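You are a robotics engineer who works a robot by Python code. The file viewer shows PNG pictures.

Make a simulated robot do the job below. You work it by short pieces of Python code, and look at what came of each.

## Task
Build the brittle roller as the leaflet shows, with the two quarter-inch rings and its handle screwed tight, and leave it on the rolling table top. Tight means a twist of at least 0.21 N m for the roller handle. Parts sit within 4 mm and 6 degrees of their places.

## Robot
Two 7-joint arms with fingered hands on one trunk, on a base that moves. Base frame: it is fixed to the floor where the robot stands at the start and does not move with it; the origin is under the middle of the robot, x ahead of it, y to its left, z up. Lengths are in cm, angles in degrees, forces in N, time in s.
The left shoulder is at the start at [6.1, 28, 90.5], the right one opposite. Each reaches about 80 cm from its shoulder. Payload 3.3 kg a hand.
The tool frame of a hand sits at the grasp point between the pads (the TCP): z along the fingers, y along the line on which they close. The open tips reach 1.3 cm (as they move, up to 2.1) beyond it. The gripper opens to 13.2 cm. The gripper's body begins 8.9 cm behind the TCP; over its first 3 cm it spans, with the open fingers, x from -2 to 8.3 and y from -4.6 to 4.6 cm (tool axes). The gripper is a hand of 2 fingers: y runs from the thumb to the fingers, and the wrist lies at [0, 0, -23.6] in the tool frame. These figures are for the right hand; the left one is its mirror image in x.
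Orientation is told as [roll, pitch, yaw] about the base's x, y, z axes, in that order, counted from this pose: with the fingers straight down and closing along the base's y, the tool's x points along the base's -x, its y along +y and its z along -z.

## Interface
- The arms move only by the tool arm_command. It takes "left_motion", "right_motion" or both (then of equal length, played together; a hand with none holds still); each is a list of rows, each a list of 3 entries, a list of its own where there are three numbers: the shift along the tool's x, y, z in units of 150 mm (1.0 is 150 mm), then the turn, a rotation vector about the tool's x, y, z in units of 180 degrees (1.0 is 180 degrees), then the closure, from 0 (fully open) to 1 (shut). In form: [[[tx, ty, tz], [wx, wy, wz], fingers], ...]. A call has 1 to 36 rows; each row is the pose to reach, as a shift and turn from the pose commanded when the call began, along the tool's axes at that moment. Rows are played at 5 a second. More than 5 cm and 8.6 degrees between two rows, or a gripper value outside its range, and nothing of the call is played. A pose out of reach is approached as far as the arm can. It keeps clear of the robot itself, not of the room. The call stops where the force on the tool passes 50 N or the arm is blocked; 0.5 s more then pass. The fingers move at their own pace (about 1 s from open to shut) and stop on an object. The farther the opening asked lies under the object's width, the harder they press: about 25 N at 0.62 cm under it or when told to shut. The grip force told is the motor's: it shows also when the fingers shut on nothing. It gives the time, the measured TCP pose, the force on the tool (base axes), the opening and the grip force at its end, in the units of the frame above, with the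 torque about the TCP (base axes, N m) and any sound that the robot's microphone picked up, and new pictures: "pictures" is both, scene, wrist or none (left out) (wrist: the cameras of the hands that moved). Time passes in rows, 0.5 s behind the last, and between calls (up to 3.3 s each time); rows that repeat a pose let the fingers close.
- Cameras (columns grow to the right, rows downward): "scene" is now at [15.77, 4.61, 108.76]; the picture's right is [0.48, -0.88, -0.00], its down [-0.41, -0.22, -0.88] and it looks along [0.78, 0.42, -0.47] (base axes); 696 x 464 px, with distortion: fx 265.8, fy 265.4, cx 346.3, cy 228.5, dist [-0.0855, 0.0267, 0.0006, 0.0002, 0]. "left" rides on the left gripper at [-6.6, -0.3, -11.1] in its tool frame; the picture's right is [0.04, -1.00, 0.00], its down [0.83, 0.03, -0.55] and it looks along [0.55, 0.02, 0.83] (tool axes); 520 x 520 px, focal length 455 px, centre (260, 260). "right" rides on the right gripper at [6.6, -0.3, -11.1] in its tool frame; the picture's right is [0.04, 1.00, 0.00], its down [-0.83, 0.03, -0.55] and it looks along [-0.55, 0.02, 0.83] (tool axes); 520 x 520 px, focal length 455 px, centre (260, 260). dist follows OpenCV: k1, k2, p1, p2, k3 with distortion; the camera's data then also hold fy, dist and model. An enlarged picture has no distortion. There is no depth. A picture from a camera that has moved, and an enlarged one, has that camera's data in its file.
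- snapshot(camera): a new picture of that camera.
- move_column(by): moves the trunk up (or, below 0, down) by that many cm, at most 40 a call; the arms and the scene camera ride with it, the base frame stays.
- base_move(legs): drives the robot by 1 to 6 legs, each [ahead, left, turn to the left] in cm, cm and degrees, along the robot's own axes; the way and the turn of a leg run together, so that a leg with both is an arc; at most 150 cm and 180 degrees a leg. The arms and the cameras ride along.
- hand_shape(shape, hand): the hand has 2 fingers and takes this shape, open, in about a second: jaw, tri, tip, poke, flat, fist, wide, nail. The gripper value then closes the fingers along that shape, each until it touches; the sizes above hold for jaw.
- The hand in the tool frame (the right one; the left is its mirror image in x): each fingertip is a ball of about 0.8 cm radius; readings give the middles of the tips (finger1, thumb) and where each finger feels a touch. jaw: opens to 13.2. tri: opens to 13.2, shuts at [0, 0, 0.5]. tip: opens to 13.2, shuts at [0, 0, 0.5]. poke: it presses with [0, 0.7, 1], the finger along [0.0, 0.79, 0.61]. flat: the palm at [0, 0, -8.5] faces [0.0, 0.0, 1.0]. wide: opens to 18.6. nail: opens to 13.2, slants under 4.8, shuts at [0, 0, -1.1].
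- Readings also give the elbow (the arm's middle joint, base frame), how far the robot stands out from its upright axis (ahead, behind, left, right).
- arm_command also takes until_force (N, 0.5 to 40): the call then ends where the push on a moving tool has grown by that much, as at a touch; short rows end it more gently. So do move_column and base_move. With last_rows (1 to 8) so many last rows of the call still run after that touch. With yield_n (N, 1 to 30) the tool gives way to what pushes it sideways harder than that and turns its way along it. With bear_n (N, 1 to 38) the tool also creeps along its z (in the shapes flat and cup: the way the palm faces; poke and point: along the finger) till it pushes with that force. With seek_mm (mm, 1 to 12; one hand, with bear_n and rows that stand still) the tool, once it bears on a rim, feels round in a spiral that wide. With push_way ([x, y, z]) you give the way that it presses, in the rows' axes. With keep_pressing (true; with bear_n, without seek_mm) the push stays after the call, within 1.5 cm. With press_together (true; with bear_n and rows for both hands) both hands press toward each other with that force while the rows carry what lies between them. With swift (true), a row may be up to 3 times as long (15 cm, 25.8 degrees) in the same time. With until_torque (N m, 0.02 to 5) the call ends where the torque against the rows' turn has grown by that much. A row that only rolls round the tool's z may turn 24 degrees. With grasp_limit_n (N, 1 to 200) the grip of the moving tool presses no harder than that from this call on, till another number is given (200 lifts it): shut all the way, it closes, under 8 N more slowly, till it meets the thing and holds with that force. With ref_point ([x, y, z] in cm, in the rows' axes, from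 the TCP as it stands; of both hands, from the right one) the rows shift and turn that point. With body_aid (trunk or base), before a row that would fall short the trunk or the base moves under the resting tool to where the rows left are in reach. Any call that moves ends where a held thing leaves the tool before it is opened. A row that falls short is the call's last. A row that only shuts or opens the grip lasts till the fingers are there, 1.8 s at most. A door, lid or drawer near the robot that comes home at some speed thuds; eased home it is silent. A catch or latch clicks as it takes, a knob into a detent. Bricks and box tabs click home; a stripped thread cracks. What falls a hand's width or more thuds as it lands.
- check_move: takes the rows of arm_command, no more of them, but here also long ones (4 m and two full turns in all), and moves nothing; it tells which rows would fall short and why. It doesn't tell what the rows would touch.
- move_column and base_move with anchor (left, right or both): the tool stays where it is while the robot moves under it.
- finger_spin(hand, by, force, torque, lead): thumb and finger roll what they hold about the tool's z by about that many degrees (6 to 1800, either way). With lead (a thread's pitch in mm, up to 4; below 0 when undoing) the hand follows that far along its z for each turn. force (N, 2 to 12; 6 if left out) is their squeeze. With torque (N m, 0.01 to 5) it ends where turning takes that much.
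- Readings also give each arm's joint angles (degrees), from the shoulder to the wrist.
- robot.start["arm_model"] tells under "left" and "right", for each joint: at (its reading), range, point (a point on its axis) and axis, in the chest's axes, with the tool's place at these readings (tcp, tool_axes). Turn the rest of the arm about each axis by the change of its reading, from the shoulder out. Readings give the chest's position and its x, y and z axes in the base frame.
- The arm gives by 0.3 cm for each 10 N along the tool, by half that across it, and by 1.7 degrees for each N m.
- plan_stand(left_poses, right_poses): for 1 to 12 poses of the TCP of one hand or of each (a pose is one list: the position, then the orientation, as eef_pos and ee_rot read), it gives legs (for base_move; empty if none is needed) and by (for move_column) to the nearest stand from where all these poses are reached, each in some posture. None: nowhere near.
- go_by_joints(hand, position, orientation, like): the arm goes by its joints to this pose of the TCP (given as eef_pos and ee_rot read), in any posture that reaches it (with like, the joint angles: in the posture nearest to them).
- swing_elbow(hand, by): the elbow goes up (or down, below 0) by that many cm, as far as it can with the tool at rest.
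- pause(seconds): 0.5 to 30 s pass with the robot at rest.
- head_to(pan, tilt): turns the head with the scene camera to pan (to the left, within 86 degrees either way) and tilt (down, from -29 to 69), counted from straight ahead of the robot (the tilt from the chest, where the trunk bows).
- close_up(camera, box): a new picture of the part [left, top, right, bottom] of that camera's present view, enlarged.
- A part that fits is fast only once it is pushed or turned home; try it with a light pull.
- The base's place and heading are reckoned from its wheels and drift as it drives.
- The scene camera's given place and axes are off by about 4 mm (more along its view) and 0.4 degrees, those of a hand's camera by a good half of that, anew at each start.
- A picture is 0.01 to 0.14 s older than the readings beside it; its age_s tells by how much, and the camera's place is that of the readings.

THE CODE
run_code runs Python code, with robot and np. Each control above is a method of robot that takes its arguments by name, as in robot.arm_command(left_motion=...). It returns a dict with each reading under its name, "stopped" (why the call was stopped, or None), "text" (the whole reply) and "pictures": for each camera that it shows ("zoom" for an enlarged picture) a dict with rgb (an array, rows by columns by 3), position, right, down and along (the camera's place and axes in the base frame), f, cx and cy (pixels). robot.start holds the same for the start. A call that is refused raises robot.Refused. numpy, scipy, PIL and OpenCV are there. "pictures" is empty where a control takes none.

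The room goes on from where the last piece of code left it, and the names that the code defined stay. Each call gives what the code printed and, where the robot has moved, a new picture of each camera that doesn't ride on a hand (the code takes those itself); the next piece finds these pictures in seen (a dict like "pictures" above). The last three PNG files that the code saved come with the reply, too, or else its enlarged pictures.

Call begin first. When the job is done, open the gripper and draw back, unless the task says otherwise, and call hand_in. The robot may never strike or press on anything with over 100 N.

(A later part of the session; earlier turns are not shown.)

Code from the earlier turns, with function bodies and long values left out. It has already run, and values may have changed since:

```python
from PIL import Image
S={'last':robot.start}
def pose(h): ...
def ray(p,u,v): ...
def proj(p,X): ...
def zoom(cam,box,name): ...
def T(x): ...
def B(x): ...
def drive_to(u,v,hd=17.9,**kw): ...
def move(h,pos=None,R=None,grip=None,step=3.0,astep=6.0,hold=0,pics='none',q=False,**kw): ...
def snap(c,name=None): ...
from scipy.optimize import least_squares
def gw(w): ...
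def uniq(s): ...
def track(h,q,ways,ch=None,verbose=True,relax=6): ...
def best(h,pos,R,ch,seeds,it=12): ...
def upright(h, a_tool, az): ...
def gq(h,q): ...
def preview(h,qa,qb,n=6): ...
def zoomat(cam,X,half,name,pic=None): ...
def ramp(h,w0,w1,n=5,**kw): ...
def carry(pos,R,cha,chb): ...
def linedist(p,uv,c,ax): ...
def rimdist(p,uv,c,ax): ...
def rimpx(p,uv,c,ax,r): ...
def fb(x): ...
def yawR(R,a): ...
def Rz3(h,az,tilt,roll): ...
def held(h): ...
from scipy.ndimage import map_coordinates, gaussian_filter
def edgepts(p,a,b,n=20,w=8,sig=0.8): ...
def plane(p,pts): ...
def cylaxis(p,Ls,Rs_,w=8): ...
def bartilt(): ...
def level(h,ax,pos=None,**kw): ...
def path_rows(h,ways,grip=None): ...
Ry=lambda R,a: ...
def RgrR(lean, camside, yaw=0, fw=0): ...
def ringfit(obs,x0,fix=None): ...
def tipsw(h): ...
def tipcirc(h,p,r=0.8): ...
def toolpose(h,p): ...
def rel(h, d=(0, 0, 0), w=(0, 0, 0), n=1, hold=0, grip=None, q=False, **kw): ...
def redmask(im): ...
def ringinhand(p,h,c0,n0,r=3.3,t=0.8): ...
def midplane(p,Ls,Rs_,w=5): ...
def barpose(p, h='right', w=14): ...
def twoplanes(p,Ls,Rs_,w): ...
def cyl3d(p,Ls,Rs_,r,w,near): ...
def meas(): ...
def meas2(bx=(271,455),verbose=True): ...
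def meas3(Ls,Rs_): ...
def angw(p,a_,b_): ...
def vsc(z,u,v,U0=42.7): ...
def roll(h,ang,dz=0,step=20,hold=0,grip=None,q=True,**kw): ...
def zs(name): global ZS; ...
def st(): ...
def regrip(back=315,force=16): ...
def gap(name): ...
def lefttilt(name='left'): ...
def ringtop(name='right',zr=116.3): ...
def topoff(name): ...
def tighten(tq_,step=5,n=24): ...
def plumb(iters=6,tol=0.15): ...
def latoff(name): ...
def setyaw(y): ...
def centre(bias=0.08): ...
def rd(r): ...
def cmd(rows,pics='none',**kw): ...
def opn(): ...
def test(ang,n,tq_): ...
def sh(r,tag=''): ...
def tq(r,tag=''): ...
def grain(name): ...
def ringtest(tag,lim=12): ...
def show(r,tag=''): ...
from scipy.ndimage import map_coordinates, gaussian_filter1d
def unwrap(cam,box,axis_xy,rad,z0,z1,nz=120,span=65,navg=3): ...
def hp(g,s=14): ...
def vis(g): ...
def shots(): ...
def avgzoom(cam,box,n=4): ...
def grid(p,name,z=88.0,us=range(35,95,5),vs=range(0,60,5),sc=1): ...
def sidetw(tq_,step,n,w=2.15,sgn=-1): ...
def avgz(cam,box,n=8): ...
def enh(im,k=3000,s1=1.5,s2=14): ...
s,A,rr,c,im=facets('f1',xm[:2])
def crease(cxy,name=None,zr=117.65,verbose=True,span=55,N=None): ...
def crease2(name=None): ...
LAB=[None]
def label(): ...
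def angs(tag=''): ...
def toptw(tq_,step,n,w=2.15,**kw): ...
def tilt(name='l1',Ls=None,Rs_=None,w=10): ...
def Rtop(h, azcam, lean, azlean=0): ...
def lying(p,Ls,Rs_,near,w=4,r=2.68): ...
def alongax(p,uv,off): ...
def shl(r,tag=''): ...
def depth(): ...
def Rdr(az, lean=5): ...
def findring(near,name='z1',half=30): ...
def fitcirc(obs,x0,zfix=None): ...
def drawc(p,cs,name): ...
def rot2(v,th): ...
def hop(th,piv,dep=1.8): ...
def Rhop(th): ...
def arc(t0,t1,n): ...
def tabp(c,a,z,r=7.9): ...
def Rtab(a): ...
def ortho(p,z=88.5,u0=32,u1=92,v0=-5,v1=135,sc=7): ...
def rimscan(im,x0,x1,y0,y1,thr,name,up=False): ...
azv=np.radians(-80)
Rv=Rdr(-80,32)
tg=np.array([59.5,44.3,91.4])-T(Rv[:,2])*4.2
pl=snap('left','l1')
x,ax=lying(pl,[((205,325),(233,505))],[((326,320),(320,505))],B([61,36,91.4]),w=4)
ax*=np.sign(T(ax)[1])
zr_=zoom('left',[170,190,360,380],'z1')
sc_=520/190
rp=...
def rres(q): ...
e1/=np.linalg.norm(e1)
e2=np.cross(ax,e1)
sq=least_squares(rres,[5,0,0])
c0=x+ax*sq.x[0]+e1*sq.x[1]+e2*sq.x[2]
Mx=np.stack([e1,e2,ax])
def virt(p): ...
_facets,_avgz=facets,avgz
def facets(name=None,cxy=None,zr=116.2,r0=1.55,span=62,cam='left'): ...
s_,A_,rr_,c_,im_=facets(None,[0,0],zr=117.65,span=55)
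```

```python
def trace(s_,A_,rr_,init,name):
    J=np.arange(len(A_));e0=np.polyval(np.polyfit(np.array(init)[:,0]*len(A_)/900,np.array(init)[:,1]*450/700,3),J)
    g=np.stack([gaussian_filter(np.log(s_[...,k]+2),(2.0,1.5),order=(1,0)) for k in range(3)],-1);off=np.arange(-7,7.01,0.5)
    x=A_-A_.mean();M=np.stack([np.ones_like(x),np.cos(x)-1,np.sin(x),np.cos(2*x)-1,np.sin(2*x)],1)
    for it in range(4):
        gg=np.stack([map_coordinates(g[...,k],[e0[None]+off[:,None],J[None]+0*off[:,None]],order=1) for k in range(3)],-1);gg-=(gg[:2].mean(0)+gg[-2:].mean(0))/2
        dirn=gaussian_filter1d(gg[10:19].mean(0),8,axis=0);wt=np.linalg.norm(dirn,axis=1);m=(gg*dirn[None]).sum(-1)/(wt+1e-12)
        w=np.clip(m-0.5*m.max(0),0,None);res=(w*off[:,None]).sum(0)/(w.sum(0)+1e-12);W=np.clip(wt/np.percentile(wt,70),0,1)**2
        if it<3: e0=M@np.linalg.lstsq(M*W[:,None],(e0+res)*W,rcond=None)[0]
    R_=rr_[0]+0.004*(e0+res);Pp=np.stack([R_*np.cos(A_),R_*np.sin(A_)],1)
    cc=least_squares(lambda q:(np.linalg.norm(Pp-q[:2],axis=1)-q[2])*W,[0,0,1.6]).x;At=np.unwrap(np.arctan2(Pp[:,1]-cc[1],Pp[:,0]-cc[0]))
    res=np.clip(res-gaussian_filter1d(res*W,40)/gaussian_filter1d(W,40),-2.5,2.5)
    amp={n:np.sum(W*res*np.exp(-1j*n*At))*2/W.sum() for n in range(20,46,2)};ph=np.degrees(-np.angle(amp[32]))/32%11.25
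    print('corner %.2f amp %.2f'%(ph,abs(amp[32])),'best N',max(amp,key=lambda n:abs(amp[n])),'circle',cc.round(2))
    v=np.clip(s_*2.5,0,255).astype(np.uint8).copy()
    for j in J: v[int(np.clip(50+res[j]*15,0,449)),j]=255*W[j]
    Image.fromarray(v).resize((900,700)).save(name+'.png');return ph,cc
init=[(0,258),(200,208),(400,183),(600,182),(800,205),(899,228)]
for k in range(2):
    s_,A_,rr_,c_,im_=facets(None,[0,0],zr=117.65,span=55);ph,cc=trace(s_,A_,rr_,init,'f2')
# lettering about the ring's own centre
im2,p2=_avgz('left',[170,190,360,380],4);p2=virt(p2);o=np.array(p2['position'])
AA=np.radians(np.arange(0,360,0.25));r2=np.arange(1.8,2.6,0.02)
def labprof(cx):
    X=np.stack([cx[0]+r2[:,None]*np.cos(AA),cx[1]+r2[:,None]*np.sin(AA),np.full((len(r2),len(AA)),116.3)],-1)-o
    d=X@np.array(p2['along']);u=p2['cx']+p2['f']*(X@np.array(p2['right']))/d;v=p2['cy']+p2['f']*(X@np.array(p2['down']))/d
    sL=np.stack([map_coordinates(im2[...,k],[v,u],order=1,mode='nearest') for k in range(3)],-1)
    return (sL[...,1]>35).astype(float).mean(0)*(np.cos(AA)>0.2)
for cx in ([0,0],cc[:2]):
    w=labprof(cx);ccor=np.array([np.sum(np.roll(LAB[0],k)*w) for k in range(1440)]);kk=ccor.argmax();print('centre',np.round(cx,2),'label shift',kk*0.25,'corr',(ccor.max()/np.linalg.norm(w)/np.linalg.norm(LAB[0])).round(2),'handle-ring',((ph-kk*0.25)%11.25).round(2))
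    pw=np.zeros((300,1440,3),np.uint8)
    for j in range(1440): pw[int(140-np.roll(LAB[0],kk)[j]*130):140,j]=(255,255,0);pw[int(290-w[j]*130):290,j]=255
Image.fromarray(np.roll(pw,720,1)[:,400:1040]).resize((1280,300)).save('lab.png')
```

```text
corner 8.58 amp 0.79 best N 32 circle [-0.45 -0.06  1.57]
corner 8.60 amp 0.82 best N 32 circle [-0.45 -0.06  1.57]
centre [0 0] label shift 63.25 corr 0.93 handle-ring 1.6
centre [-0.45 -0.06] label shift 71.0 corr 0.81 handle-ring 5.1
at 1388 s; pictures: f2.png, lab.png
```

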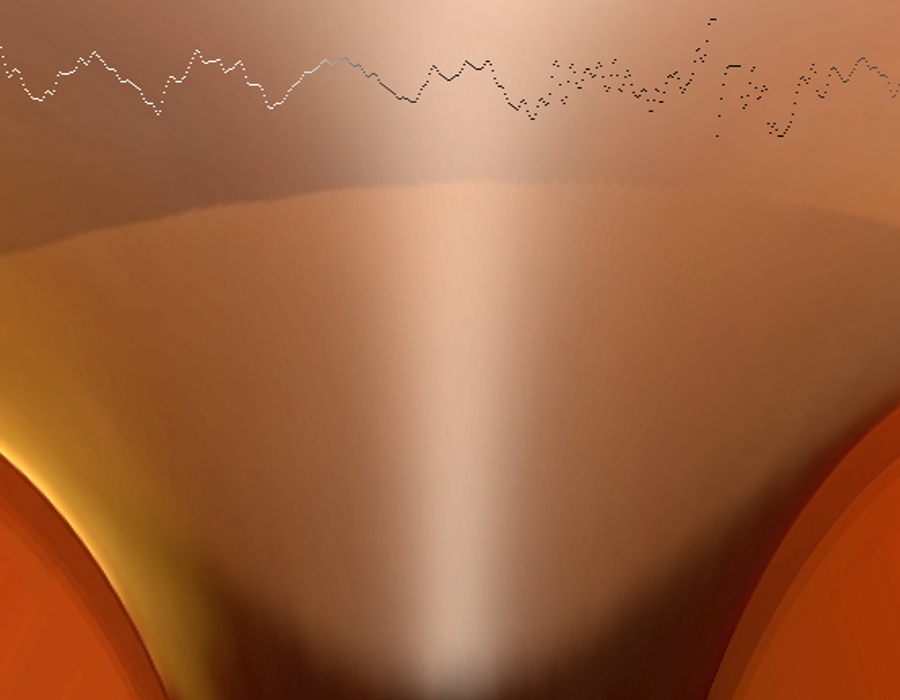

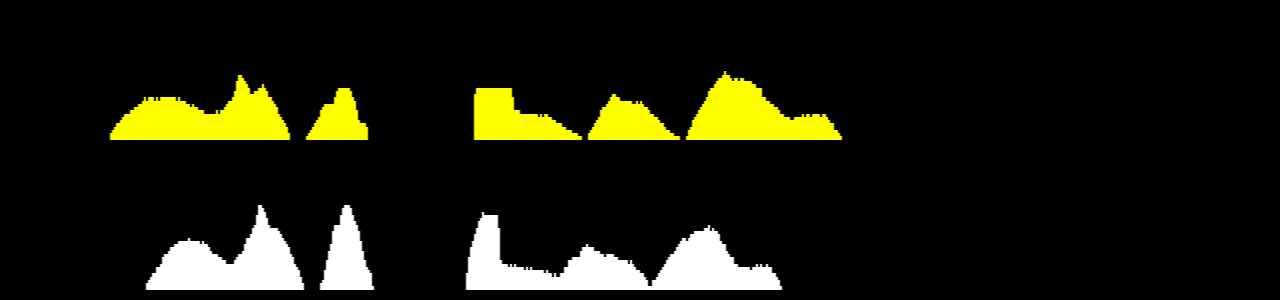

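```python
print(pose('left'))
print(pose('right'))
print(tg)
```

```text
(array([40.95, 59.37, 95.01]), array([[ 0.46946513, -0.74927051,  0.46711476],
       [-0.88293549, -0.39524295,  0.25339284],
       [-0.00523596, -0.5313913 , -0.84711031]]))
(array([ 14.85,  18.5 , 119.99]), array([[-0.77162341, -0.63606245,  0.0046772 ],
       [-0.63607725,  0.77161982, -0.00293005],
       [-0.00174533, -0.00523596, -0.99998477]]))
[57.30815188 43.91351804 94.961802  ]
at 1388 s; pictures: none, as the robot has not moved
```

```python
r=move('left',B(tg+np.array([0,0,6.])),Rv)
print(r.get('stopped'))
r=move('left',B(np.array([52,60,110.])),Rdr(-85,20))
print(r.get('stopped'))
print(r['text'][:1500])
```

```text
left at T [ 57.32  43.79 101.05] err [ 0.02 -0.12  0.09] aerr 0.2 F [ 0.7 -1.1 -0.6] w 7.98 gf 0.0 stop None
   > left joints allow a turn about the tool's z of: [100.0, -160.0]
   > stops so far: 1, the hardest at 63 N
None
left at T [ 52.12  60.13 109.97] err [ 0.12  0.13 -0.03] aerr 0.2 F [-0.4 -0.4  0.6] w 7.98 gf 0.0 stop None
   > left joints allow a turn about the tool's z of: [190.0, -150.0]
   > stops so far: 1, the hardest at 63 N
None
time_s: 1390.3
left_eef_pos: [31.12, 73.24, 109.97]
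left_ee_rot: [-19.8, 0.1, 112.8]
left_contact_force: [-0.3, -0.5, 0.6]
left_ft_torque: [0.0, -0.01, 0.04]
left_grip_width: 7.98
left_grasp_force: 0.0
left_shape: jaw
left_fingertips: [[-0.03, 4.8, 0.63], [-0.02, -4.91, 0.47]]
left_joint angles: [127.7, 27.2, -120.4, 115.3, -72.6, 5.9, 20.4]
left_elbow: [14.06, 87.57, 144.96]
right_eef_pos: [14.9, 18.52, 120.04]
right_ee_rot: [-0.3, 0.0, 39.5]
right_contact_force: [-0.4, 0.2, 0.6]
right_ft_torque: [-0.02, -0.03, 0.0]
right_grip_width: 3.89
right_grasp_force: 0.0
right_shape: jaw
right_fingertips: [[0.08, 2.79, 0.49], [0.0, -2.89, 0.55]]
right_joint angles: [146.8, 41.2, -115.1, 119.6, -83.7, 41.9, 27.0]
right_elbow: [-1.33, 4.25, 148.68]
left joints allow a turn about the tool's z of: [190.0, -150.0]
trunk travel left (down, up): [-58.0, 18.1]
robot x, y, heading: [-13.49, 50.5, -4.7]
stands out: [48.1, 30.9, 46.0, 52.3]
chest position: [-12.93, 50.41, 129.7]
chest axes: [[0.9964, -0.0843, -0.0103], [0.0843, 0.9964, 0.0005], [0.0102, -0.0014, 0.9999]]
head pan, tilt: [23.0, 38.1]
stops so far: 1, the hardest at 63 N
at 1390 s; pictures: scene
```

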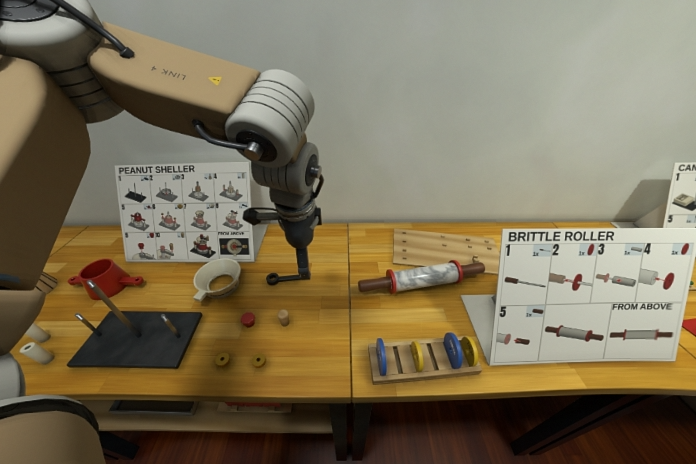

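```python
r=move('left',B(np.array([45,72,114.])),Rtop('left',-90,12),grip=0.0)
print(r.get('stopped'))
r=rel('right',(0,0,0),(0,0,0),n=5,grip=0.0)
print(r.get('stopped'), r['right_grip_width'], r['left_grip_width'])
robot.pause(seconds=3)
from PIL import Image
z=robot.close_up(camera='scene',box=[340,215,510,330])
Image.fromarray(z['pictures']['zoom']['rgb']).save('final_roller.png')
z=robot.close_up(camera='scene',box=[485,220,696,370])
Image.fromarray(z['pictures']['zoom']['rgb']).save('final_leaflet.png')
z=robot.close_up(camera='scene',box=[0,220,350,420])
Image.fromarray(z['pictures']['zoom']['rgb']).save('final_neigh.png')
```

```text
left at T [ 44.88  72.21 113.89] err [-0.12  0.21 -0.11] aerr 0.1 F [-0.2  0.5 -1. ] w 13.16 gf 0.2 stop None
   > left joints allow a turn about the tool's z of: [180.0, -160.0]
   > stops so far: 1, the hardest at 63 N
None
right at T [ 19.63  13.16 120.  ] F [-0.8 -0.5 -0.8] mean [ 0.  -0.1  0. ] T [ 0.   -0.03 -0.04] w 13.17 gf 0.1 stop None
None 13.17 13.16
at 1398 s; pictures: scene, final_roller.png, final_leaflet.png, final_neigh.png
```

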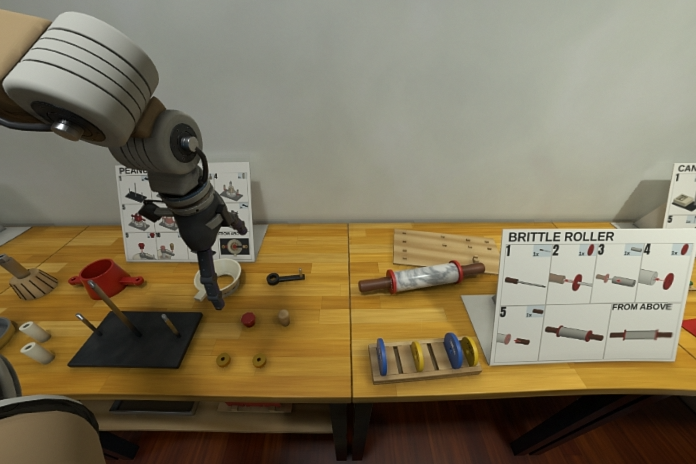

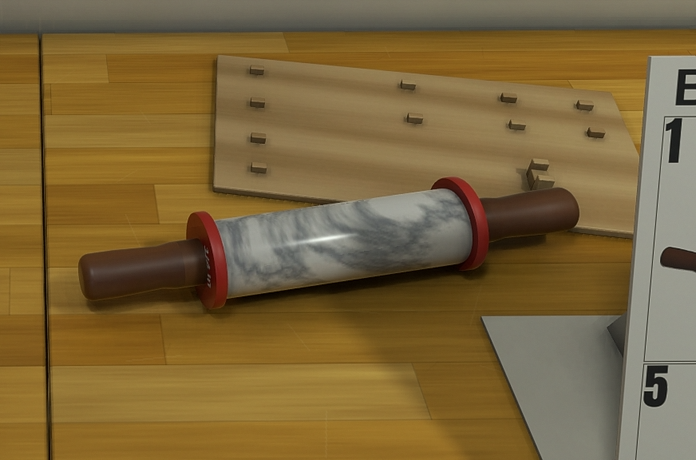

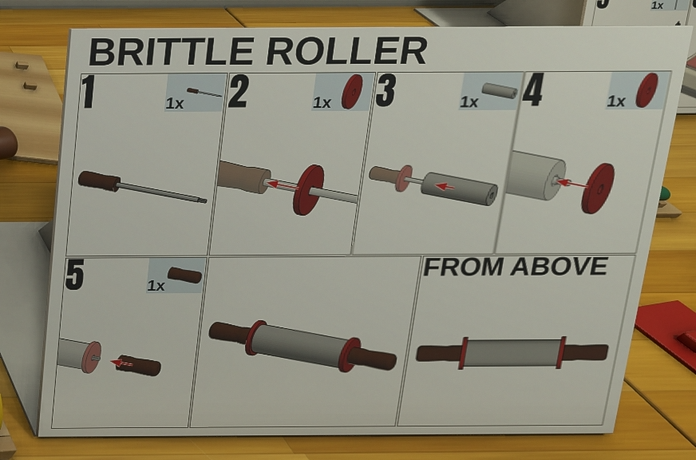

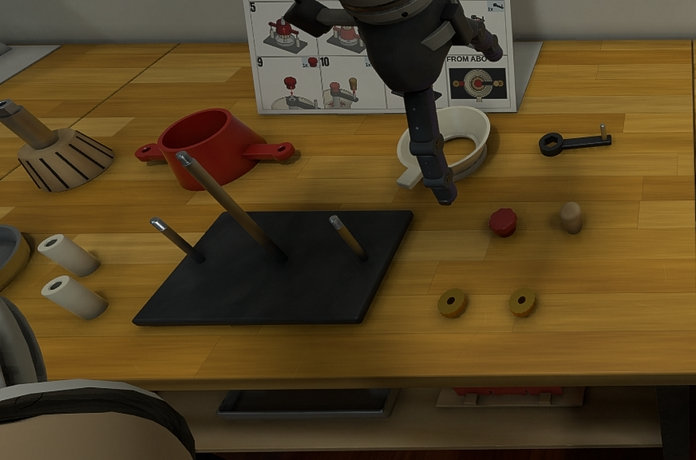

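Request:
hand_in()

```text
Handed in.
```

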